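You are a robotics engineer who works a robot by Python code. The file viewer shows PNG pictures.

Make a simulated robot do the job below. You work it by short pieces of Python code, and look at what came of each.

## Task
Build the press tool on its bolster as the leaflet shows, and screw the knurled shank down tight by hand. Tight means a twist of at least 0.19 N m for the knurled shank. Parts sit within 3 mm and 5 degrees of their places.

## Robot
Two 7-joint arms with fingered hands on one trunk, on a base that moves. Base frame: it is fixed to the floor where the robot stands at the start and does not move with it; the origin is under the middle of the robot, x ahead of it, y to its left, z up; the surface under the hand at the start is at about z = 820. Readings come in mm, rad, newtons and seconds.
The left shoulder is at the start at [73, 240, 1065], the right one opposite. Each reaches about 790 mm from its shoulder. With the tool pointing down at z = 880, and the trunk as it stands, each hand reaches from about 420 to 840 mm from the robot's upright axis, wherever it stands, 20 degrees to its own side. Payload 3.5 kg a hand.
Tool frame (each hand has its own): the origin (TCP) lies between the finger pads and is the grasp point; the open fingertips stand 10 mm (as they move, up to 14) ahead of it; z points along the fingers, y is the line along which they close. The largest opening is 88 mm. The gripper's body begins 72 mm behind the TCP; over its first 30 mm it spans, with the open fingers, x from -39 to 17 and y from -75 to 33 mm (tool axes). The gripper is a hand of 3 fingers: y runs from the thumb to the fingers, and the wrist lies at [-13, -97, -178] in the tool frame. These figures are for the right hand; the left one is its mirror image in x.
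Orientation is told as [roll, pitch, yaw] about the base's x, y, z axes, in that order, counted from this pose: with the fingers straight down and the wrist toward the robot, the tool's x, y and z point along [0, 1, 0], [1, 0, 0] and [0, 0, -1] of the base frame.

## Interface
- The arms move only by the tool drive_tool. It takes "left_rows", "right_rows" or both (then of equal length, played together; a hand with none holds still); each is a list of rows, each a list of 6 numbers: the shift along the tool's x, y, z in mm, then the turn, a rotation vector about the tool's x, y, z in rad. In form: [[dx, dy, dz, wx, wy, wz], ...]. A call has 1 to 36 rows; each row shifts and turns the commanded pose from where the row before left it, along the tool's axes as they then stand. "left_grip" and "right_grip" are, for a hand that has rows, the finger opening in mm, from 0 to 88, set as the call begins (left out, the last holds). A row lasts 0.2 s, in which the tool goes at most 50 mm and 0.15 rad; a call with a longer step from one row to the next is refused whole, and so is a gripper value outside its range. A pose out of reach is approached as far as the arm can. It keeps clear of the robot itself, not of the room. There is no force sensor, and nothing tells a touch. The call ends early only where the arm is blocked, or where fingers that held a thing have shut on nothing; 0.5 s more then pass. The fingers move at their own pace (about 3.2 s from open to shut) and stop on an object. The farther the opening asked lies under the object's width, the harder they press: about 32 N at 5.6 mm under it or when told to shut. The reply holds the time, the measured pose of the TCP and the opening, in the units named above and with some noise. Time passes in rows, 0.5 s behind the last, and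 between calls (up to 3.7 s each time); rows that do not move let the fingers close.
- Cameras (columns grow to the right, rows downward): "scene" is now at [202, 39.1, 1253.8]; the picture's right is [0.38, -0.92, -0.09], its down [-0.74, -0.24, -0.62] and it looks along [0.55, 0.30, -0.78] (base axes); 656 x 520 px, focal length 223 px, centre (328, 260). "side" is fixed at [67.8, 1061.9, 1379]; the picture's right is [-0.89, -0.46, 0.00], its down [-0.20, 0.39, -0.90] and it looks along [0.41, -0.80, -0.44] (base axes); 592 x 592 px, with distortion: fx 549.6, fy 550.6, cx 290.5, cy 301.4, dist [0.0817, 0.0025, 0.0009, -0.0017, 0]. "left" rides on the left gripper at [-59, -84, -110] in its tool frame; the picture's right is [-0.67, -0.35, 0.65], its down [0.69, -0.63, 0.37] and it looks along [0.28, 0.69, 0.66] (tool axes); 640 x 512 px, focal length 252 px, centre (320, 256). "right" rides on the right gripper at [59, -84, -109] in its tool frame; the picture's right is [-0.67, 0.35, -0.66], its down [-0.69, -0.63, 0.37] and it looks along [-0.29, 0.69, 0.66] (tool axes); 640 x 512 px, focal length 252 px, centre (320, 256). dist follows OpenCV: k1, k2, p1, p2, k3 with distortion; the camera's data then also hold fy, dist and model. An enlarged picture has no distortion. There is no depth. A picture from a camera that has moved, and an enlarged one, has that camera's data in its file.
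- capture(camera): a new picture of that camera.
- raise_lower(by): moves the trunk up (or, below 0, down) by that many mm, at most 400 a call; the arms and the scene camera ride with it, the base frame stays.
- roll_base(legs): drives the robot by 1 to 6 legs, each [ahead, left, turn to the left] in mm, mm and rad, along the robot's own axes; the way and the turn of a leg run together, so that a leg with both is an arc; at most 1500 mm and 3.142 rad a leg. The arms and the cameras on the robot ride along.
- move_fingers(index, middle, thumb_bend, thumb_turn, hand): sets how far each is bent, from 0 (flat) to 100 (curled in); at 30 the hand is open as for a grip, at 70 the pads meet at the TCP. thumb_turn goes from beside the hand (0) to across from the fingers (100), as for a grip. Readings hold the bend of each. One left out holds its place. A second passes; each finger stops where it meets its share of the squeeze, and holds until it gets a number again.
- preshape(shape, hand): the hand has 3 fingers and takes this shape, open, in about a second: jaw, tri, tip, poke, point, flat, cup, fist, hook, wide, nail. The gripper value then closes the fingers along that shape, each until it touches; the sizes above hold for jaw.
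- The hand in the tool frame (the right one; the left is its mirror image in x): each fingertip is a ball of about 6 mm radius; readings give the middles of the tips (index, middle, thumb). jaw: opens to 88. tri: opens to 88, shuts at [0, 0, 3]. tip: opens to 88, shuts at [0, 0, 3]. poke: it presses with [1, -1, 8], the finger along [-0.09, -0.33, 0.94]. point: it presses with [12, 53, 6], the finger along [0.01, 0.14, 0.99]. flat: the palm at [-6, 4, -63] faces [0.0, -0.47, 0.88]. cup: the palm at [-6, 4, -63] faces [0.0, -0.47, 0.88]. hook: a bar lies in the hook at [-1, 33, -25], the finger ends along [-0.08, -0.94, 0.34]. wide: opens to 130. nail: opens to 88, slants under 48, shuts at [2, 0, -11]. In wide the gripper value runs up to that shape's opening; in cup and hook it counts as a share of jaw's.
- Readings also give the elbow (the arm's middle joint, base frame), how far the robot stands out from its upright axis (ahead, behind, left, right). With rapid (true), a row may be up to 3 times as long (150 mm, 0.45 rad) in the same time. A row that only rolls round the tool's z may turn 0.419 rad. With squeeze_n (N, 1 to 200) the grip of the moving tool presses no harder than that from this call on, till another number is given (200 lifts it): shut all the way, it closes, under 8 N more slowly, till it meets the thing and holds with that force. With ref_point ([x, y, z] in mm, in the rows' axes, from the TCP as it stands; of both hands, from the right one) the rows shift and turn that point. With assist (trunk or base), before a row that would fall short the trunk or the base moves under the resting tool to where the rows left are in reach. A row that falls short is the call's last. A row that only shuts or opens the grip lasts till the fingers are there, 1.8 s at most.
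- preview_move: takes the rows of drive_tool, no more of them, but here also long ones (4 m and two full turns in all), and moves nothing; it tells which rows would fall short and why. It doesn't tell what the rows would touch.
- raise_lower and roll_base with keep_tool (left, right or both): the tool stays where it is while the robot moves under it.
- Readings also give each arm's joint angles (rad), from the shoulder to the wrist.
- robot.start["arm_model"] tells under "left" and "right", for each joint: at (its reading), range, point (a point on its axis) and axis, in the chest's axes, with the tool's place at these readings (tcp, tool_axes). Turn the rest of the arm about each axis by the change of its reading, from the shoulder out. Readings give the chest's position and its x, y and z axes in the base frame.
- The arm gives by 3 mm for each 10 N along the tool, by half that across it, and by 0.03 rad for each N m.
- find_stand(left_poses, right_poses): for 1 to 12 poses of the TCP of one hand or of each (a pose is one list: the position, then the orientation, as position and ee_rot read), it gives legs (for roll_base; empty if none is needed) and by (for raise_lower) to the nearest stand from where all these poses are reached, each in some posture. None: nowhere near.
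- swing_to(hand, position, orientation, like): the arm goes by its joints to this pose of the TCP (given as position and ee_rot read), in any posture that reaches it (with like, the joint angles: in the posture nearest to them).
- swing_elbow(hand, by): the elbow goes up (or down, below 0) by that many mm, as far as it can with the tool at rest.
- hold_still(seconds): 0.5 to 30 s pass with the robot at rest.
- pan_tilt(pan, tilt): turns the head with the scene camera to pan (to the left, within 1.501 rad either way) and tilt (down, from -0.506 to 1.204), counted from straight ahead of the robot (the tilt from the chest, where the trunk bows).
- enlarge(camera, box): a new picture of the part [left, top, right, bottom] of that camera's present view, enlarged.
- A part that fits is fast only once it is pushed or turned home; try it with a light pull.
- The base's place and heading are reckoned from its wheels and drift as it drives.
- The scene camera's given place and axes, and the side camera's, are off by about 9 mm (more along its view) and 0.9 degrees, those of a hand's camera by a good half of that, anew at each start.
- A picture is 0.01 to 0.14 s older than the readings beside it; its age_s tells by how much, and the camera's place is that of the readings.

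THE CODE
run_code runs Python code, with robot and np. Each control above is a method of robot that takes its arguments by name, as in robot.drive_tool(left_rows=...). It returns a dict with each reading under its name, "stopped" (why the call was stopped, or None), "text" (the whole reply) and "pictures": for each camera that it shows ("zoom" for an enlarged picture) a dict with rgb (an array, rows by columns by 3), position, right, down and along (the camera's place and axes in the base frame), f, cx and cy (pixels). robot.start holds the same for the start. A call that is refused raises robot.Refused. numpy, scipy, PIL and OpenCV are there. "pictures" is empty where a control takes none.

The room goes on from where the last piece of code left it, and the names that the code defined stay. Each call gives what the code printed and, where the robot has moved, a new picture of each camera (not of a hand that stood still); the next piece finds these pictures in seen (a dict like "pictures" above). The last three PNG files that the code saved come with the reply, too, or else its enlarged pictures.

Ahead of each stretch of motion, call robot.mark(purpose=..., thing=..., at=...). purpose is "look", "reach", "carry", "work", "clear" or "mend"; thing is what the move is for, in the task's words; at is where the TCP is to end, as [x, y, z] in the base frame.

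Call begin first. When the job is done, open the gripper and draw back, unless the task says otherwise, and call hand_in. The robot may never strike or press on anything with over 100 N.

Request:
begin()

```text
The code runs in /workdir/runs/start0.
time_s: 0.0
left_position: [319.6, 370.3, 1207.3]
left_ee_rot: [0.002, 0.001, 0.0]
left_finger_gap: 88.1
left_shape: jaw
left_bend: [30.0, 30.0, 30.0, 97.0]
left_fingertips: [[-5.1, 48.9, 1.8], [10.1, 49.8, 3.1], [0.0, -50.2, 1.0]]
left_joint angles: [-0.401, 1.831, 1.749, 1.937, 2.869, -2.463, 1.618]
left_elbow: [99.3, 523.9, 1167.6]
right_position: [405.1, 11.9, 1108.3]
right_ee_rot: [-0.001, 0.001, 0.0]
right_finger_gap: 87.5
right_shape: jaw
right_bend: [30.0, 30.0, 30.0, 97.0]
right_fingertips: [[5.1, 49.5, 1.5], [-9.2, 50.1, 3.0], [0.1, -50.0, 0.4]]
right_joint angles: [2.449, 0.833, -1.326, 2.012, -2.117, 1.955, -2.058]
right_elbow: [321.6, -289.4, 1286.9]
trunk travel left (down, up): [-153.0, 302.0]
robot x, y, heading: [-1.2, -4.0, -0.004]
stands out: [469.0, 234.0, 592.0, 342.0]
chest position: [44.2, 1.5, 1071.1]
chest axes: [[0.9707, -0.0003, -0.2401], [0.0, 1.0, -0.0014], [0.2401, 0.0014, 0.9707]]
head pan, tilt: [0.398, 0.67]
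at 0 s; pictures: scene, right, left, side
```

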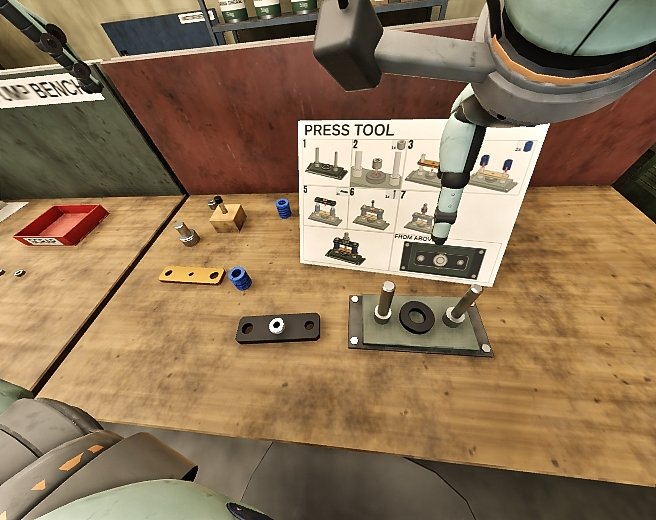

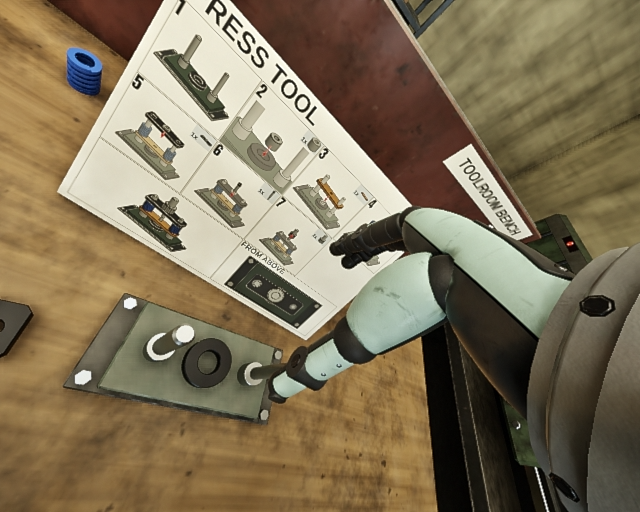

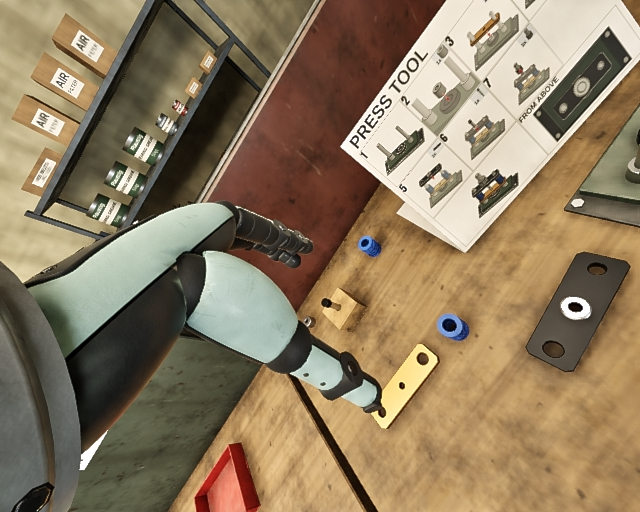

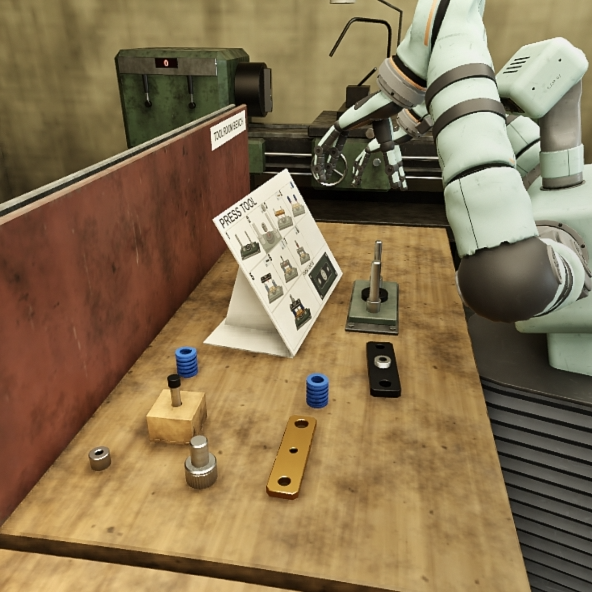

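```python
from PIL import Image
import json
print({k:(v if k!='pictures' else None) for k,v in robot.start.items() if k not in('text',)})
r=robot.enlarge(camera='scene',box=[295,115,425,215]); Image.fromarray(r['pictures']['zoom']['rgb']).save('a.png')
print({k:v for k,v in r['pictures']['zoom'].items() if k!='rgb'}, r['pictures']['zoom']['rgb'].shape)
r=robot.enlarge(camera='scene',box=[400,125,530,225]); Image.fromarray(r['pictures']['zoom']['rgb']).save('b.png')
r=robot.enlarge(camera='scene',box=[295,180,425,280]); Image.fromarray(r['pictures']['zoom']['rgb']).save('c.png')
```

```text
{'stopped': None, 'time_s': 0.0, 'left_position': [319.6, 370.3, 1207.3], 'left_ee_rot': [0.002, 0.001, 0.0], 'left_finger_gap': 88.1, 'left_shape': 'jaw', 'left_bend': [30.0, 30.0, 30.0, 97.0], 'left_fingertips': [[-5.1, 48.9, 1.8], [10.1, 49.8, 3.1], [0.0, -50.2, 1.0]], 'left_joint angles': [-0.401, 1.831, 1.749, 1.937, 2.869, -2.463, 1.618], 'left_elbow': [99.3, 523.9, 1167.6], 'right_position': [405.1, 11.9, 1108.3], 'right_ee_rot': [-0.001, 0.001, 0.0], 'right_finger_gap': 87.5, 'right_shape': 'jaw', 'right_bend': [30.0, 30.0, 30.0, 97.0], 'right_fingertips': [[5.1, 49.5, 1.5], [-9.2, 50.1, 3.0], [0.1, -50.0, 0.4]], 'right_joint angles': [2.449, 0.833, -1.326, 2.012, -2.117, 1.955, -2.058], 'right_elbow': [321.6, -289.4, 1286.9], 'trunk travel left (down, up)': [-153.0, 302.0], 'robot x, y, heading': [-1.2, -4.0, -0.004], 'stands out': [469.0, 234.0, 592.0, 342.0], 'chest position': [44.2, 1.5, 1071.1], 'chest axes': [[0.9707, -0.0003, -0.2401], [0.0, 1.0, -0.0014], [0.2401, 0.0014, 0.9707]], 'head pan, tilt': [0.398, 0.67], 'pictures': None, 'arm_model': {'left': {'at': [-0.40073, 1.83068, 1.74952, 1.93697, 2.86915, -2.46283, 1.6174], 'range': [[-1.15192, 2.96706], [-0.40143, 2.56563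], [-2.56563, 2.56563], [0.03491, 2.51327], [-2.86234, 2.86234], [-2.86234, 2.86234], [-3.00197, 3.00197]], 'point': [[36.7, 171.5, 0.9], [28.9, 238.4, 2.5], [27.4, 325.6, 26.1], [30.2, 521.8, 108.4], [51.1, 492.1, 197.2], [91.7, 379.3, 350.2], [134.5, 379.3, 315.6]], 'axis': [[0.0011, -0.9549, -0.2968], [0.9217, 0.1161, -0.37], [0.0167, -0.9651, -0.2613], [0.9759, 0.0725, -0.2056], [-0.2089, 0.5805, -0.787], [-0.9329, 0.0409, -0.3577], [-0.7774, -0.0014, 0.629]], 'slides': [False, False, False, False, False, False, False], 'tcp': [228.8, 366.9, 201.1], 'tool_axes': [[-0.0002, 1.0, 0.0019], [0.9702, -0.0002, 0.2423], [0.2423, 0.0019, -0.9702]]}, 'right': {'at': [2.44905, 0.83217, -1.32628, 2.01184, -2.11743, 1.9539, -2.05739], 'range': [[-1.15192, 2.96706], [-0.40143, 2.56563], [-2.56563, 2.56563], [0.03491, 2.51327], [-2.86234, 2.86234], [-2.86234, 2.86234], [-3.00197, 3.00197]], 'point': [[36.8, -174.5, 0.4], [49.5, -231.5, 34.0], [99.0, -257.7, 104.9], [218.2, -291.1, 278.0], [223.2, -196.5, 292.9], [200.0, -4.4, 274.3], [242.7, -4.3, 239.6]], 'axis': [[-0.0005, -0.9557, 0.2942], [0.7714, -0.1876, -0.6081], [0.5481, -0.2897, 0.7847], [-0.8267, -0.0452, 0.5608], [-0.1191, 0.9882, -0.096], [-0.0942, 0.4065, -0.9088], [0.7766, 0.002, -0.63]], 'slides': [False, False, False, False, False, False, False], 'tcp': [336.9, 8.7, 125.1], 'tool_axes': [[-0.001, 1.0, 0.0018], [0.9705, 0.0006, 0.241], [0.241, 0.002, -0.9705]]}}}
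{'position': array([ 202. ,   39.1, 1253.8]), 'right': array([ 0.3766, -0.9218, -0.0919]), 'down': array([-0.7436, -0.2417, -0.6233]), 'along': array([ 0.5524,  0.3031, -0.7765]), 'f': 1124.1, 'cx': 166.5, 'cy': 739.4, 'age_s': 0.046} (520, 656, 3)
at 0 s; pictures: a.png, b.png, c.png
```

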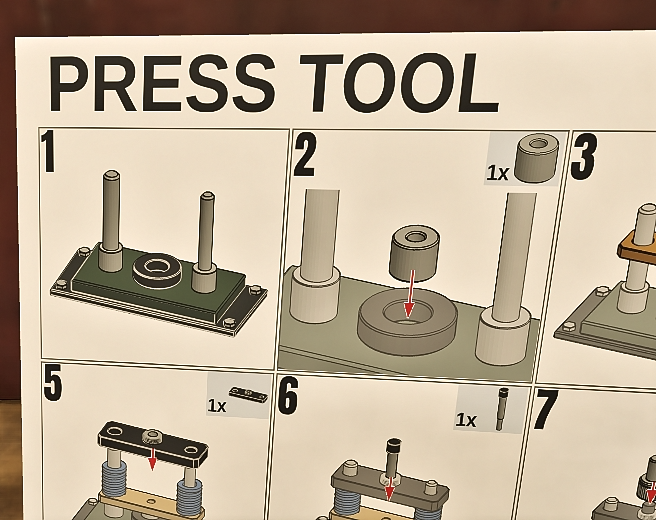

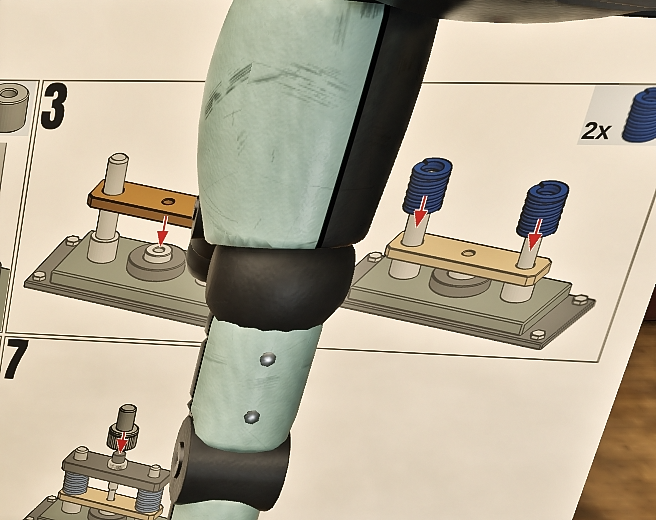

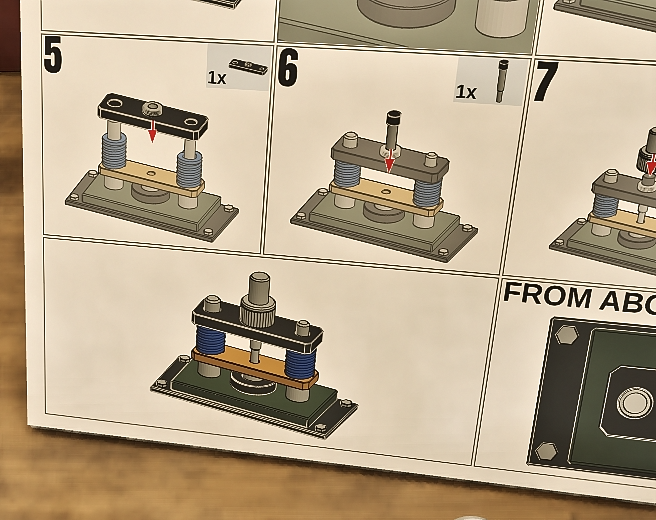

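```python
def Z(cam,box,fn):
    r=robot.enlarge(camera=cam,box=box); p=r['pictures']['zoom']; Image.fromarray(p['rgb']).save(fn); return p
Z('scene',[390,225,500,290],'a.png')
Z('right',[280,160,400,270],'b.png')
Z('left',[460,0,580,110],'c.png')
```

```text
at 0 s; pictures: a.png, b.png, c.png
```

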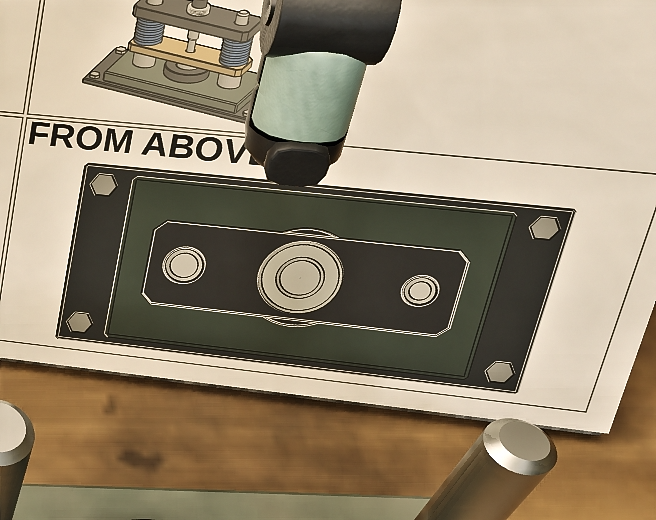

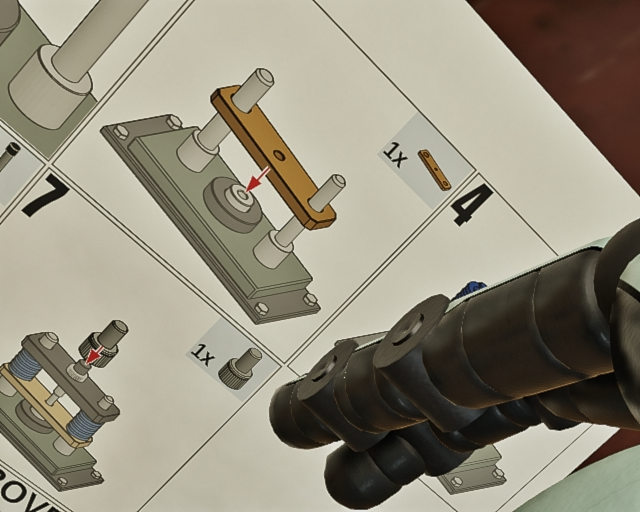

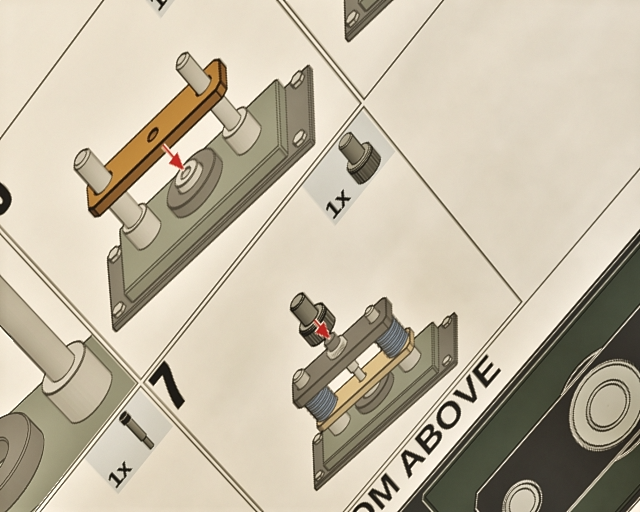

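```python
Z('side',[70,340,240,510],'a.png')
Z('side',[250,330,420,510],'b.png')
Z('side',[320,230,430,340],'c.png')
```

```text
at 0 s; pictures: a.png, b.png, c.png
```

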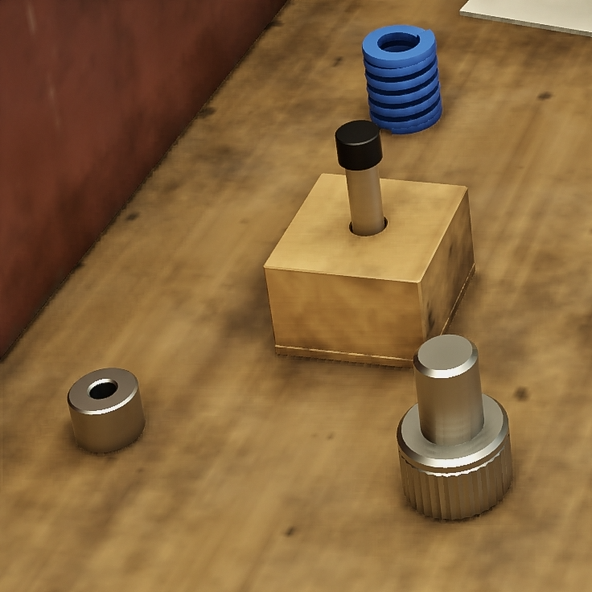

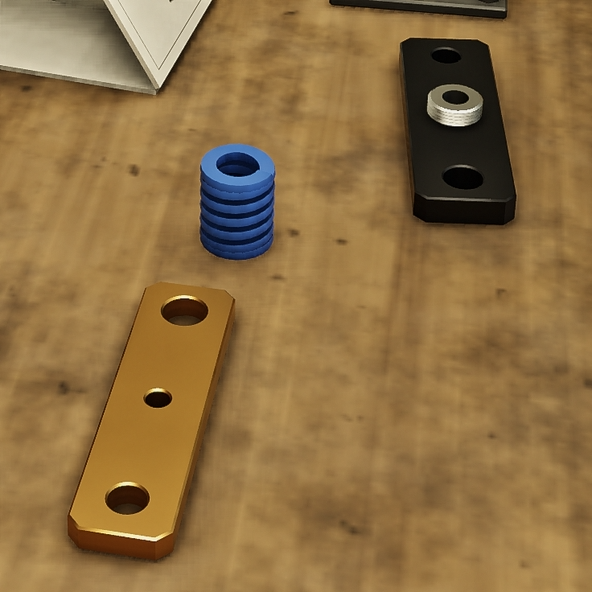

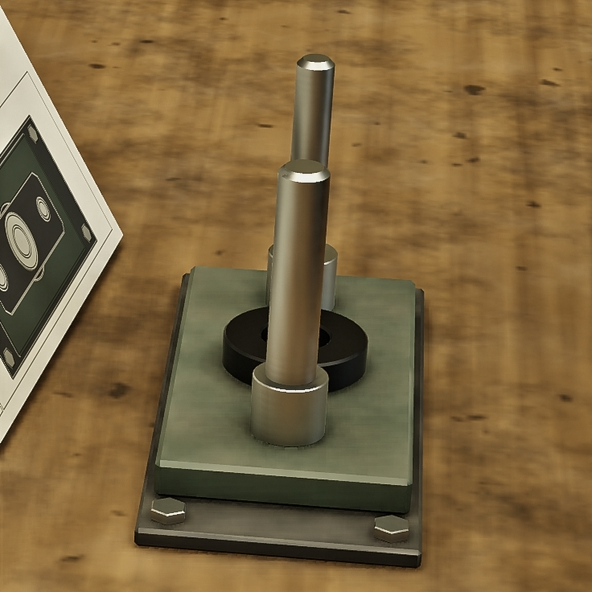

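```python
Z('scene',[150,185,300,300],'a.png')
Z('scene',[225,290,335,370],'b.png')
Z('scene',[340,265,500,370],'c.png')
```

```text
at 0 s; pictures: a.png, b.png, c.png
```

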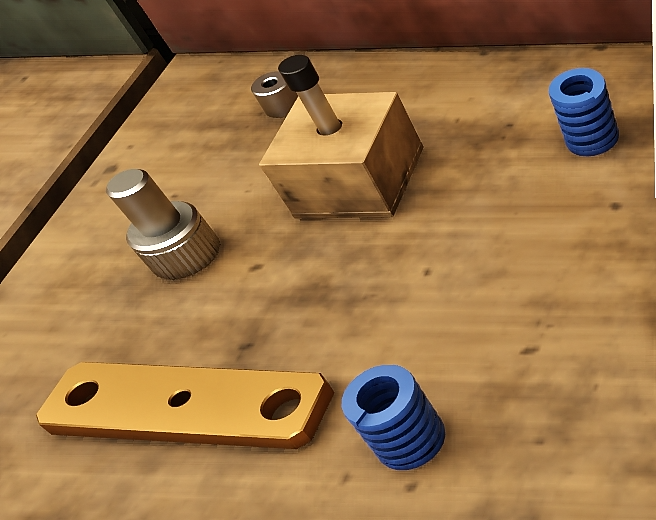

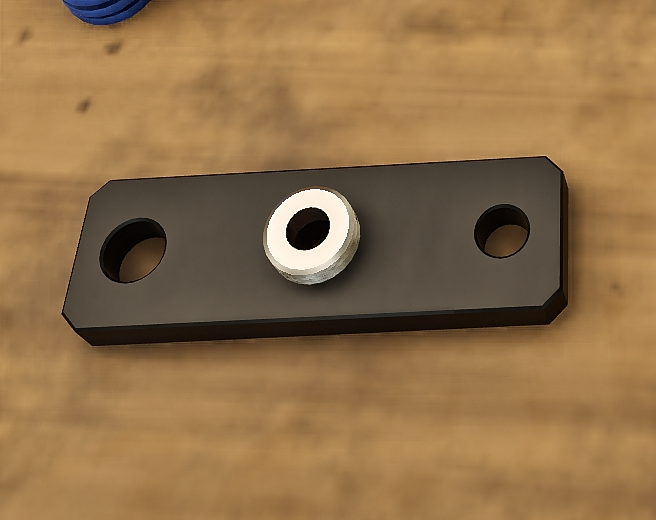

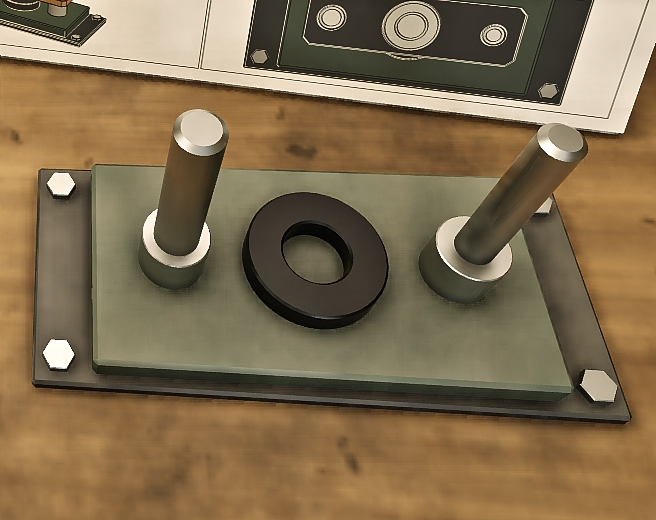

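```python
import cv2, pickle
from scipy.spatial.transform import Rotation as Rot
from scipy.optimize import least_squares
np.set_printoptions(precision=3,suppress=True,linewidth=160)
P0=robot.start['pictures']
for k,v in P0.items(): print(k,{a:b for a,b in v.items() if a!='rgb'})
def ray(p,u,v):
    fy=p.get('fy',p['f'])
    x=(u-p['cx'])/p['f']; y=(v-p['cy'])/fy
    if p.get('dist') is not None:
        K=np.array([[p['f'],0,p['cx']],[0,fy,p['cy']],[0,0,1.]])
        x,y=cv2.undistortPoints(np.array([[[u,v]]],float),K,np.array(p['dist'],float))[0,0]
    d=np.array(p['right'])*x+np.array(p['down'])*y+np.array(p['along'])
    return np.array(p['position'],float),d/np.linalg.norm(d)
def onz(p,u,v,z):
    o,d=ray(p,u,v); return o+d*(z-o[2])/d[2]
def tri(rs):
    A=np.zeros((3,3));b=np.zeros(3)
    for o,d in rs:
        M=np.eye(3)-np.outer(d,d);A+=M;b+=M@o
    X=np.linalg.solve(A,b)
    return X,[round(float(np.linalg.norm(np.cross(X-o,d))),1) for o,d in rs]
S,D,L,R=P0['scene'],P0['side'],P0['left'],P0['right']
print('pilL',tri([ray(S,389,287),ray(D,376,262),ray(R,184,334)]))
print('pilR',tri([ray(S,477,288),ray(D,379,241)]))
print('boss',tri([ray(S,277,325),ray(D,383,360),ray(L,576,307)]))
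print('spr1',tri([ray(S,237,274),ray(D,317,379),ray(L,452,325)]))
print('spr2',tri([ray(S,282,203),ray(D,186,351),ray(L,366,243)]))
print('gold',tri([ray(S,191,274),ray(D,293,451),ray(L,402,385)]))
print('punch',tri([ray(S,217,198),ray(D,173,377),ray(L,325,302)]))
print('shank',tri([ray(S,179,225),ray(D,198,441)]))
print('die',tri([ray(S,211,202),ray(D,99,452),ray(L,307,321)]))
print('edge',onz(S,300,445,820),onz(S,600,480,820),onz(S,100,408,820),'back',onz(S,250,194,820))
print('leaflet',tri([ray(S,299,121),ray(D,212,219),ray(L,341,147)]),tri([ray(S,300,262),ray(D,292,354),ray(L,465,250),ray(R,57,192)]),tri([ray(S,492,286),ray(D,342,273),ray(R,305,340)]))
```

```text
scene {'position': array([ 202. ,   39.1, 1253.8]), 'right': array([ 0.377, -0.922, -0.092]), 'down': array([-0.744, -0.242, -0.623]), 'along': array([ 0.552,  0.303, -0.776]), 'f': 222.8, 'cx': 328.0, 'cy': 260.0, 'age_s': 0.046}
right {'position': array([ 321.8,   71. , 1218.3]), 'right': array([ 0.35 , -0.669,  0.656]), 'down': array([-0.63 , -0.686, -0.363]), 'along': array([ 0.693, -0.286, -0.662]), 'f': 252.5, 'cx': 320.0, 'cy': 256.0, 'age_s': 0.028}
left {'position': array([ 234.6,  310.9, 1316.8]), 'right': array([-0.348, -0.67 , -0.656]), 'down': array([-0.629,  0.685, -0.366]), 'along': array([ 0.695,  0.285, -0.66 ]), 'f': 252.5, 'cx': 320.0, 'cy': 256.0, 'age_s': 0.017}
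side {'position': array([  67.8, 1061.9, 1379. ]), 'right': array([-0.89 , -0.456,  0.   ]), 'down': array([-0.2  ,  0.39 , -0.899]), 'along': array([ 0.41 , -0.8  , -0.438]), 'f': 549.6, 'cx': 290.5, 'cy': 301.4, 'fy': 550.6, 'dist': array([ 0.082,  0.003,  0.001, -0.002,  0.   ]), 'model': 'radial', 'age_s': 0.022}
pilL (array([393.011,  42.73 , 956.072]), [3.7, 1.7, 3.8])
pilR (array([426.423, -70.443, 960.457]), [2.5, 2.5])
boss (array([307.352, 228.203, 848.755]), [3.1, 2.3, 2.9])
spr1 (array([374.756, 364.317, 868.044]), [3.2, 2.0, 3.8])
spr2 (array([623.61 , 389.684, 869.947]), [4.5, 4.4, 3.8])
gold (array([351.198, 503.664, 836.412]), [3.6, 3.0, 3.6])
punch (array([539.468, 526.59 , 921.295]), [4.2, 3.9, 3.9])
shank (array([444.517, 600.163, 890.641]), [2.6, 2.6])
die (array([589.524, 637.326, 849.198]), [5.3, 5.1, 5.0])
edge [163.991 112.923 820.   ] [ 282.149 -266.869  820.   ] [ 72.654 468.692 820.   ] back [698.694 579.647 820.   ]
leaflet (array([ 620.965,  286.41 , 1086.83 ]), [4.4, 4.8, 2.9]) (array([474.564, 259.002, 830.475]), [8.0, 1.8, 3.0, 6.4]) (array([ 541.051, -149.148,  831.075]), [3.8, 2.1, 3.5])
at 0 s; pictures: none, as the robot has not moved
```

```python
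AM=robot.start['arm_model']
R0=np.array([[0,1,0],[1,0,0],[0,0,-1.]]).T
def Rtool(e): return Rot.from_euler('xyz',e).as_matrix()@R0
def eul(Rm): return Rot.from_matrix(Rm@R0.T).as_euler('xyz')
def rod(a,t):
    K=np.array([[0,-a[2],a[1]],[a[2],0,-a[0]],[-a[1],a[0],0]]); return np.eye(3)+np.sin(t)*K+(1-np.cos(t))*K@K
AMn={h:dict(at=np.array(m['at']),rng=np.array(m['range']),pt=np.array(m['point']),ax=np.array(m['axis'])/np.linalg.norm(m['axis'],axis=1)[:,None],tcp=np.array(m['tcp']),Rt=np.array(m['tool_axes']).T) for h,m in AM.items()}
def fk(h,q,chest):
    m=AMn[h]; Rr=chest[1].copy(); t=chest[0].copy(); pts=[];axs=[]
    for i in range(7):
        pts.append(Rr@m['pt'][i]+t); axs.append(Rr@m['ax'][i])
        Ri=rod(m['ax'][i],q[i]-m['at'][i]); t=t+Rr@(m['pt'][i]-Ri@m['pt'][i]); Rr=Rr@Ri
    return Rr@m['tcp']+t,Rr@m['Rt'],np.array(pts),np.array(axs)
def chest_of(r): return np.array(r['chest position'],float),np.array(r['chest axes'],float).T
ch0=chest_of(robot.start)
for h in('left','right'):
    p,Rm,pts,_=fk(h,robot.start[h+'_joint angles'],ch0); print(p,eul(Rm)); print(pts)
def ik(h,p,Rm,q0,chest,it=80):
    q=np.array(q0,float); m=AMn[h]
    for k in range(it):
        pp,RR,pts,axs=fk(h,q,chest)
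        e=np.r_[(p-pp)/300,Rot.from_matrix(Rm@RR.T).as_rotvec()]
        if np.linalg.norm(e)<1e-3: return q,True
        J=np.vstack([np.cross(axs,pp-pts).T/300,axs.T])
        dq=J.T@np.linalg.solve(J@J.T+1e-3*np.eye(6),e)
        at=((q<=m['rng'][:,0]+1e-6)&(dq<0))|((q>=m['rng'][:,1]-1e-6)&(dq>0))
        if at.any():
            J[:,at]=0; dq=J.T@np.linalg.solve(J@J.T+1e-3*np.eye(6),e)
        dq*=min(1,0.4/max(1e-9,abs(dq).max()))
        q=np.clip(q+dq,m['rng'][:,0],m['rng'][:,1])
    return q,False
print('gold holes',onz(S,213.5,276,835),onz(S,169,274,835))
for name,poses in dict(
  die=[[590,637,835,0,0,0.6]],
  bol=[[410,-14,860,0,0,0.28],[410,-14,1010,0,0,0.28]],
  gold180=[[351,504,835,0,0,3.14],[351,504,900,0,0,3.14]],
  bol164=[[410,-14,860,0,0,-2.86],[410,-14,1010,0,0,-2.86]],
  black=[[307,228,835,0,0,0.4]],
  all=[[590,637,835,0,0,0.6],[410,-14,860,0,0,0.28],[410,-14,1010,0,0,0.28],[307,228,835,0,0,0.4],[624,390,850,0,0,0.2]],
  all2=[[590,637,835,0,0,0.6],[410,-14,860,0,0,0.28],[410,-14,1010,0,0,0.28],[307,228,835,0,0,0.4],[624,390,850,0,0,0.2],[351,504,835,0,0,3.14]]).items():
    try:
        r=robot.find_stand(left_poses=poses); print(name,r['text'])
    except robot.Refused as e: print(name,'refused',e)
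```

```text
[ 314.71   368.606 1210.715] [ 0.001 -0.002  0.   ]
[[  80.041  172.99  1062.922]
 [  72.849  239.894 1066.257]
 [  77.076  327.121 1089.427]
 [  99.612  523.412 1168.41 ]
 [ 141.286  493.804 1249.588]
 [ 217.544  381.161 1388.417]
 [ 250.751  381.129 1344.531]]
[ 401.195    9.922 1111.731] [ 0. -0. -0.]
[[  80.018 -173.01  1062.897]
 [ 100.414 -229.967 1092.542]
 [ 165.463 -256.154 1149.511]
 [ 322.689 -289.521 1288.972]
 [ 331.152 -194.912 1302.16 ]
 [ 304.238   -2.814 1289.515]
 [ 337.326   -2.811 1245.557]]
gold holes [367.273 450.02  835.   ] [334.279 567.149 835.   ]
die legs: [[75.0, 75.0, 0.0]]
by: 0.0
bol legs: []
by: 100.0
gold180 legs: []
by: 0.0
bol164 legs: [[0.0, 0.0, -0.262]]
by: 0.0
black legs: []
by: 100.0
all legs: [[-75.0, 150.0, 0.0], [0.0, 0.0, -0.524]]
by: 100.0
all2 legs: [[-75.0, 150.0, 0.0], [0.0, 0.0, -0.524]]
by: 100.0
at 0 s; pictures: scene, side
```

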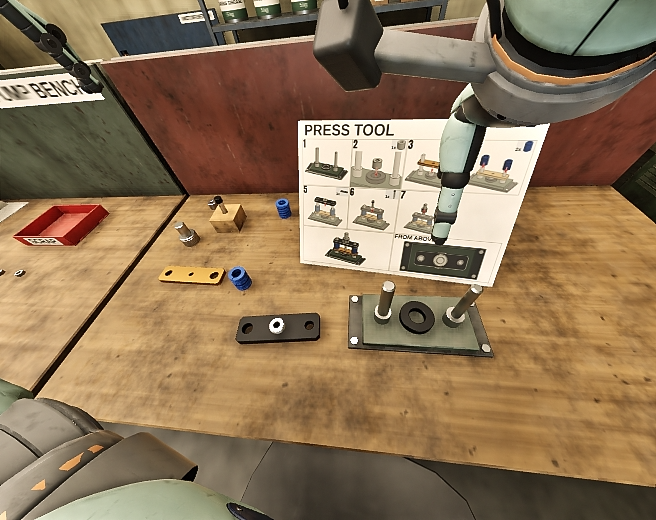

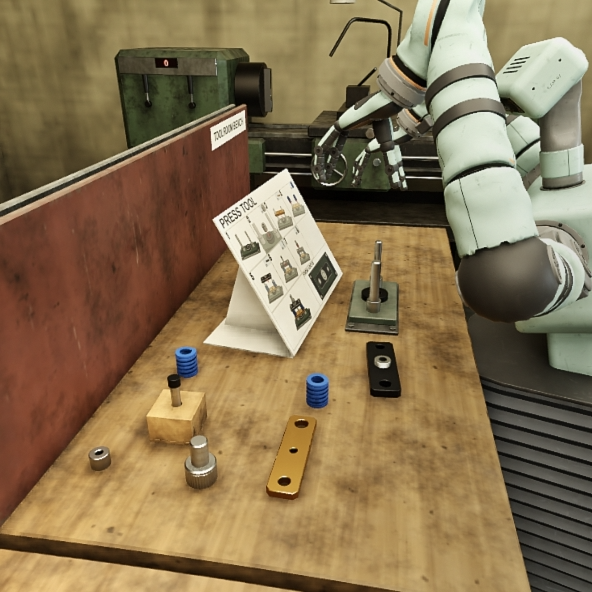

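```python
zp={}
zp['d1']=Z('side',[70,340,240,510],'t.png'); zp['d2']=Z('side',[250,330,420,510],'t.png'); zp['d3']=Z('side',[320,230,430,340],'t.png')
zp['s1']=Z('scene',[150,185,300,300],'t.png'); zp['s2']=Z('scene',[225,290,335,370],'t.png'); zp['s3']=Z('scene',[340,265,500,370],'t.png')
zp['l1']=Z('left',[280,225,420,337],'a.png'); zp['l2']=Z('left',[350,305,510,433],'b.png'); zp['l3']=Z('left',[420,190,640,380],'c.png')
```

```text
at 0 s; pictures: a.png, b.png, c.png
```

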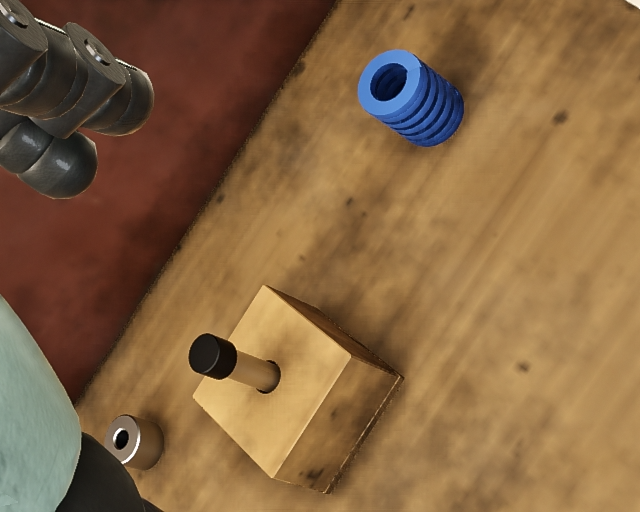

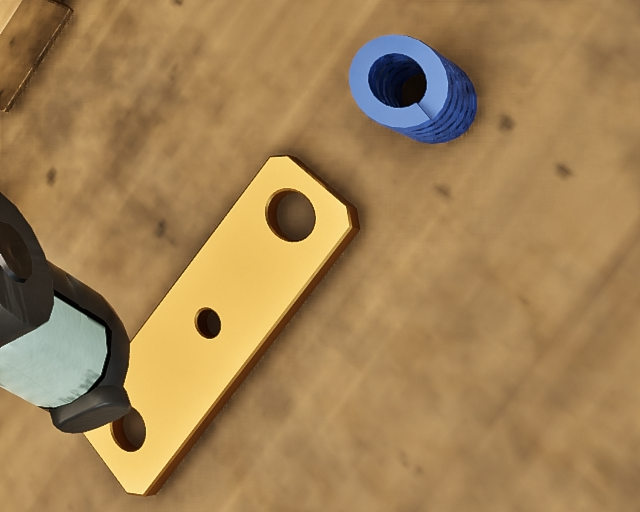

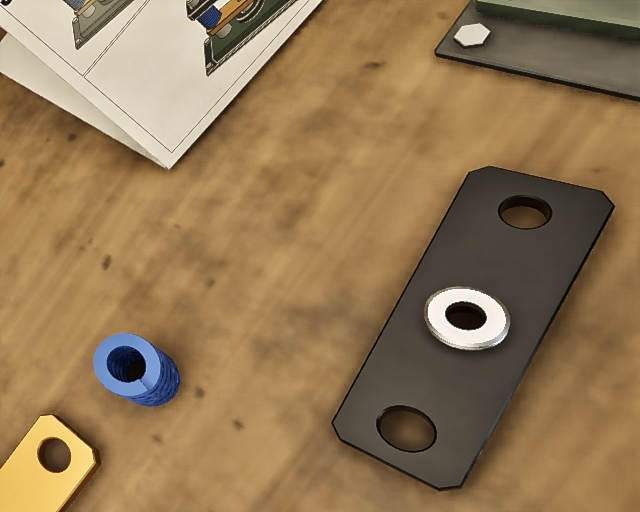

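```python
zp['r1']=Z('right',[55,280,215,408],'a.png'); zp['r2']=Z('right',[170,325,300,429],'b.png'); zp['d4']=Z('side',[300,90,420,210],'c.png')
```

```text
at 0 s; pictures: a.png, b.png, c.png
```

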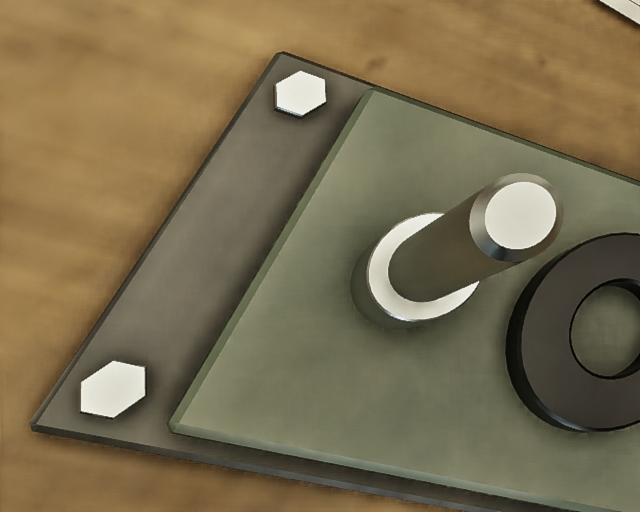

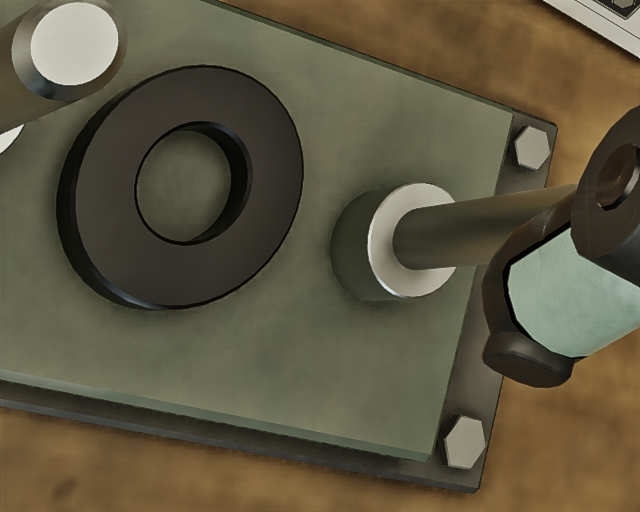

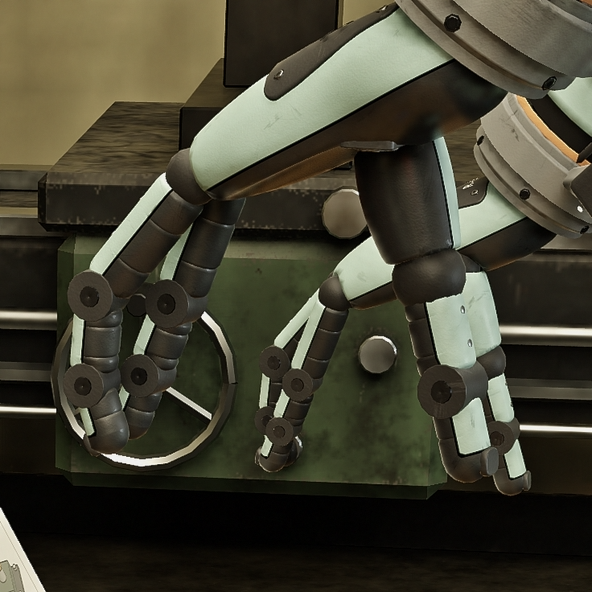

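```python
OBS=[]  # (cam, epoch, pic(no rgb), name, u, v, sigma)
def strip(p): return {k:v for k,v in p.items() if k!='rgb'}
def add(cam,ep,p,sig=1.0,**kw):
    for n,(u,v) in kw.items(): OBS.append((cam,ep,strip(p),n,u,v,sig))
add('side',0,zp['d1'],spr2=(399,43),punch=(358,133),die=(103,388),shank=(446,354),bk1=(265,266),bk2=(420,282),bk3=(468,186),bk4=(323,174))
add('side',0,zp['d2'],spr1=(238,164),gL=(184,310),gM=(158,398),gS=(127,498),boss=(455,97),bL=(462,177),bS=(446,55),leaf1=(157,92))
add('side',0,zp['d3'],pL=(304,166),pR=(316,59),bFL=(169,507),bNL=(392,525),ring=(296,336))
add('scene',0,zp['s1'],spr2=(577,86),punch=(294,64),die=(269,82),shank=(126,181),bk1=(260,164),bk2=(362,163),bk3=(397,93),spr1=(379,395),gL=(281,404),gM=(179,398),gS=(82,393))
add('scene',0,zp['s2'],boss=(308,229),bL=(133,250),bS=(502,231))
add('scene',0,zp['s3'],pL=(202,129),pR=(564,139),bFL=(61,184),bNL=(58,354),bNR=(599,385),ring=(317,253))
add('left',0,zp['l1'],spr2=(389,82),punch=(205,354),die=(121,439),bk1=(272,476),bk2=(351,355),bk3=(265,285),bk4=(193,396))
add('left',0,zp['l2'],spr1=(398,81),gL=(290,215),gM=(208,323))
add('left',0,zp['l3'],boss=(466,315),bL=(406.5,428),bS=(525,212),bFL=(472,35),leaf1=(168,167))
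add('right',0,zp['r1'],pL=(520,215),bFL=(300,93),bNL=(113,389))
add('right',0,zp['r2'],ring=(194,183),bNR=(465,442))
def camRt(p): return np.array([p['right'],p['down'],p['along']],float).T,np.array(p['position'],float)
def orth(M):
    u,s,vt=np.linalg.svd(M); return u@vt
CAL={c:np.zeros(6) for c in('scene','side','left','right')}
def corr(p,c):
    Rm,t=camRt(p); Rm=orth(Rm); return Rm@Rot.from_rotvec(c[3:]).as_matrix(),t+Rm@c[:3]
def projRt(p,Rm,t,X):
    Y=(np.atleast_2d(X)-t)@Rm
    return np.c_[p['f']*Y[:,0]/Y[:,2]+p['cx'],p.get('fy',p['f'])*Y[:,1]/Y[:,2]+p['cy']]
names=sorted({o[3] for o in OBS})
X0=np.array([tri([ray(o[2],o[4],o[5]) for o in OBS if o[3]==n])[0] for n in names])
cams=list(CAL)
pri={'scene':[5,5,8,.009,.009,.009],'side':[5,5,8,.009,.009,.009],'left':[3,3,4,.005,.005,.005],'right':[3,3,4,.005,.005,.005]}
def res(x):
    C=x[:24].reshape(4,6); X=x[24:].reshape(-1,3); out=[]
    for cam,ep,p,n,u,v,s in OBS:
        Rm,t=corr(p,C[cams.index(cam)]); out+=list((projRt(p,Rm,t,X[names.index(n)])[0]-[u,v])/s)
    for i,c in enumerate(cams): out+=list(C[i]/pri[c])
    return np.array(out)
sol=least_squares(res,np.r_[np.zeros(24),X0.ravel()],x_scale='jac',loss='soft_l1')
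print(sol.x[:24].reshape(4,6)); PT=dict(zip(names,sol.x[24:].reshape(-1,3)))
for i,c in enumerate(cams): CAL[c]=sol.x[6*i:6*i+6]
for n in names: print(n,PT[n].round(1))
rr=res(sol.x)[:2*len(OBS)].reshape(-1,2); print(np.sqrt((rr**2).mean()),[(o[0],o[3],r.round(1)) for o,r in zip(OBS,rr) if np.linalg.norm(r)>1.5])
print(np.linalg.norm(PT['pL'][:2]-PT['pR'][:2]),np.linalg.norm(PT['gL']-PT['gS']),np.linalg.norm(PT['bL']-PT['bS']))
print(strip(zp['d1']))
```

```text
[[ 0.725  1.101  0.887 -0.006  0.01   0.001]
 [ 1.955  0.89  -5.667  0.005 -0.002  0.01 ]
 [ 0.821 -2.782  3.611 -0.004  0.002  0.   ]
 [-0.599 -0.786 -5.951  0.002  0.     0.003]]
bFL [417.2 102.7 836.4]
bL [285.  282.1 838.2]
bNL [335.4  77.8 835.9]
bNR [ 400.2 -137.1  837.7]
bS [332.5 168.2 839.1]
bk1 [500.4 544.2 871. ]
bk2 [533.4 503.7 829.6]
bk3 [585.  500.3 869. ]
bk4 [540.3 548.7 913. ]
boss [308.7 225.1 848.7]
die [595.3 634.5 844.5]
gL [369.1 440.1 833.9]
gM [353.  499.9 833.8]
gS [337.1 559.4 833.2]
leaf1 [475.8 257.8 825. ]
pL [390.7  41.9 961.6]
pR [425.8 -75.4 962.2]
punch [542.4 522.9 918.2]
ring [408.6 -17.6 861.5]
shank [448.9 594.2 886.4]
spr1 [376.9 362.4 866.8]
spr2 [627.9 386.8 867.1]
19.43024777172532 [('side', 'bk1', array([152.7,  10.7])), ('side', 'bk3', array([-143.3,  -10.4])), ('side', 'bk4', array([1.6, 1.3])), ('scene', 'bk1', array([-0.2, -2.3])), ('scene', 'bk2', array([ 8.5, 25.2])), ('left', 'bk1', array([-0.5, -1.4])), ('left', 'bk2', array([-0.7, 30.9])), ('left', 'bk3', array([1.6, 1. ])), ('left', 'bk4', array([-16.2,  -1.4]))]
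122.37045978633601 123.56436662483529 123.44174174414033
{'position': array([  67.8, 1061.9, 1379. ]), 'right': array([-0.89 , -0.456,  0.   ]), 'down': array([-0.2  ,  0.39 , -0.899]), 'along': array([ 0.41 , -0.8  , -0.438]), 'f': 1941.6, 'cx': 767.3, 'cy': -133.9, 'age_s': 0.022}
at 0 s; pictures: none, as the robot has not moved
```

```python
OBS=[o for o in OBS if not(o[0]=='side' and o[3].startswith('bk'))]
add('side',0,zp['d1'],bk4=(265,266),bk1=(420,282),bk2=(468,186),bk3=(323,174))
X0=np.array([tri([ray(o[2],o[4],o[5]) for o in OBS if o[3]==n])[0] for n in names])
sol=least_squares(res,np.r_[np.zeros(24),X0.ravel()],x_scale='jac',loss='soft_l1')
print(sol.x[:24].reshape(4,6)); PT=dict(zip(names,sol.x[24:].reshape(-1,3)))
for i,c in enumerate(cams): CAL[c]=sol.x[6*i:6*i+6]
for n in names: print(n,PT[n].round(1))
rr=res(sol.x)[:2*len(OBS)].reshape(-1,2); print(np.sqrt((rr**2).mean()),[(o[0],o[3],r.round(1)) for o,r in zip(OBS,rr) if np.linalg.norm(r)>1.5])
print(np.linalg.norm(PT['pL'][:2]-PT['pR'][:2]),np.linalg.norm(PT['gL']-PT['gS']),np.linalg.norm(PT['bL']-PT['bS']))
def proj(cam,p,X):
    Rm,t=corr(p,CAL[cam]); return projRt(p,Rm,t,X)
def tips(r,h):
    return np.array(r[h+'_position'])+np.array(r[h+'_fingertips'])@Rtool(r[h+'_ee_rot']).T
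def drawtips(cam,p,r,fn,hs=('left','right')):
    im=p['rgb'].copy()
    for h in hs:
        for X in tips(r,h):
            uv=proj(cam,p,X)[0]; Rm,t=corr(p,CAL[cam]); d=((X-t)@Rm)[2]
            if d>0 and abs(uv).max()<3000: cv2.circle(im,tuple(int(a*16) for a in uv),int(16*6*p['f']/d),(255,0,0),1,cv2.LINE_AA,4)
    Image.fromarray(im).save(fn)
drawtips('side',zp['d4'],robot.start,'a.png');drawtips('left',zp['l1'],robot.start,'b.png');drawtips('left',zp['l2'],robot.start,'c.png')
```

```text
[[ 1.034  1.546  0.974 -0.006  0.011  0.001]
 [ 0.438 -1.752 -7.427  0.002 -0.002  0.007]
 [ 1.742 -1.116  4.124 -0.002  0.001 -0.002]
 [-0.35  -0.994 -4.932  0.001 -0.     0.002]]
bFL [418.  102.1 834.4]
bL [285.3 281.8 836.9]
bNL [335.9  77.2 834.1]
bNR [ 401.1 -138.8  835.6]
bS [333.  167.8 837.5]
bk1 [500.6 545.2 867.5]
bk2 [521.2 479.7 868.3]
bk3 [586.8 501.  867.6]
bk4 [565.8 566.4 867.7]
boss [309.1 224.7 847.2]
die [596.6 635.4 842.3]
gL [369.6 440.  832.3]
gM [353.4 499.9 832.2]
gS [337.6 559.6 831.6]
leaf1 [476.8 257.5 822.7]
pL [391.7  41.2 959.9]
pR [427.3 -76.8 960. ]
punch [543.4 523.5 916.5]
ring [409.5 -18.7 859.3]
shank [449.8 594.7 884.9]
spr1 [377.4 362.4 865.3]
spr2 [629.4 387.1 865. ]
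0.3459021918893334 []
123.28101716322924 123.74527890126527 123.61230823034653
at 0 s; pictures: a.png, b.png, c.png
```

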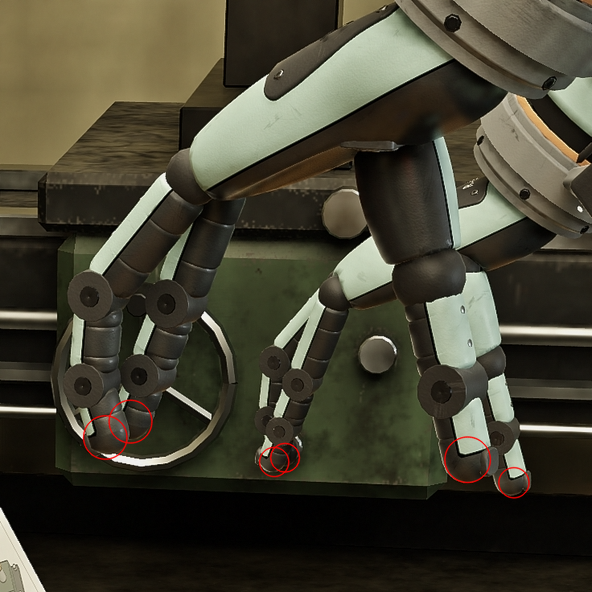

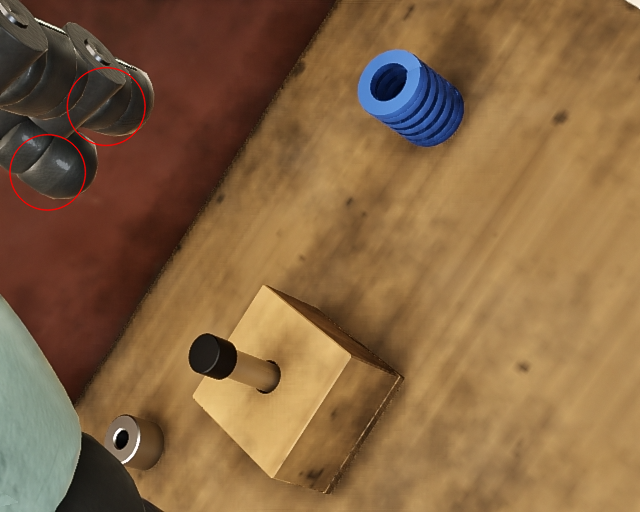

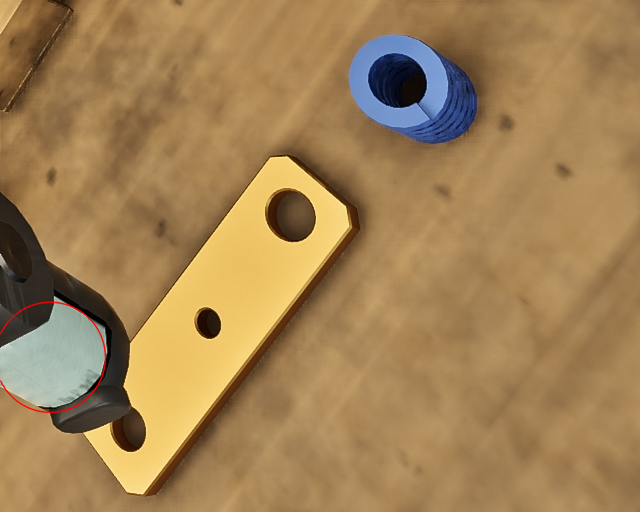

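```python
from scipy.ndimage import map_coordinates, gaussian_filter
def cray(cam,p,u,v):
    Rm,t=corr(p,CAL[cam]); d=Rm@np.array([(u-p['cx'])/p['f'],(v-p['cy'])/p['f'],1]); return t,d/np.linalg.norm(d)
def conz(cam,p,u,v,z):
    o,d=cray(cam,p,u,v); return o+d*(z-o[2])/d[2]
def circ(c,r,n=72,Rm=np.eye(3)):
    a=np.linspace(0,2*np.pi,n,endpoint=False); return np.array(c)+(np.c_[r*np.cos(a),r*np.sin(a),0*a])@Rm.T
def ZA(cam,X,half=None,zoom=6):
    p=robot.capture(camera=cam)['pictures'][cam]
    Rm,t=corr(p,CAL[cam]); Y=(np.array(X,float)-t)@Rm; x,y=Y[0]/Y[2],Y[1]/Y[2]
    if p.get('dist') is not None:
        r2=x*x+y*y; k=1+p['dist'][0]*r2+p['dist'][1]*r2*r2; x*=k;y*=k
    u=p['f']*x+p['cx']; v=p['f']*y+p['cy']; H,W=p['rgb'].shape[:2]
    if half is not None: zoom=max(1.01,min(8,H/(2*half*p['f']/Y[2])))
    w,h=W/zoom,H/zoom; u=np.clip(u,w/2,W-w/2); v=np.clip(v,h/2,H-h/2)
    r=robot.enlarge(camera=cam,box=[int(round(u-w/2)),int(round(v-h/2)),int(round(u+w/2)),int(round(v+h/2))])
    q=r['pictures']['zoom']; q['cam']=cam
    return q
def overlay(cam,p,curves,fn=None,col=(255,0,0)):
    im=p['rgb'].copy()
    for c in curves:
        uv=proj(cam,p,c)
        for a in uv:
            if abs(a).max()<5000: cv2.circle(im,(int(a[0]*16),int(a[1]*16)),12,col,-1,cv2.LINE_AA,4)
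    if fn: Image.fromarray(im).save(fn)
    return im
def hcat(ims,fn):
    H=max(i.shape[0] for i in ims); Image.fromarray(np.hstack([np.pad(i,((0,H-i.shape[0]),(0,0),(0,0))) for i in ims])).save(fn)
def cz(n,z): return np.r_[PT[n][:2],z]
T=821.5
mod={'die':[circ(cz('die',842.3),10.8),circ(cz('die',T),12),circ(cz('die',842.3),4.5)],
'shank':[circ(cz('shank',884.9),8.5),circ(cz('shank',T),19),circ(cz('shank',851),17)],
'spr1':[circ(cz('spr1',865.3),17.5),circ(cz('spr1',865.3),10.5),circ(cz('spr1',T),17.5)]}
for n,fn in zip(mod,'abc'):
    ims=[]
    for cam in('side','scene'):
        p=ZA(cam,cz(n,(PT[n][2]+T)/2),zoom=8); ims.append(overlay(cam,p,mod[n]))
    hcat(ims,fn+'.png')
```

```text
at 0 s; pictures: a.png, b.png, c.png
```

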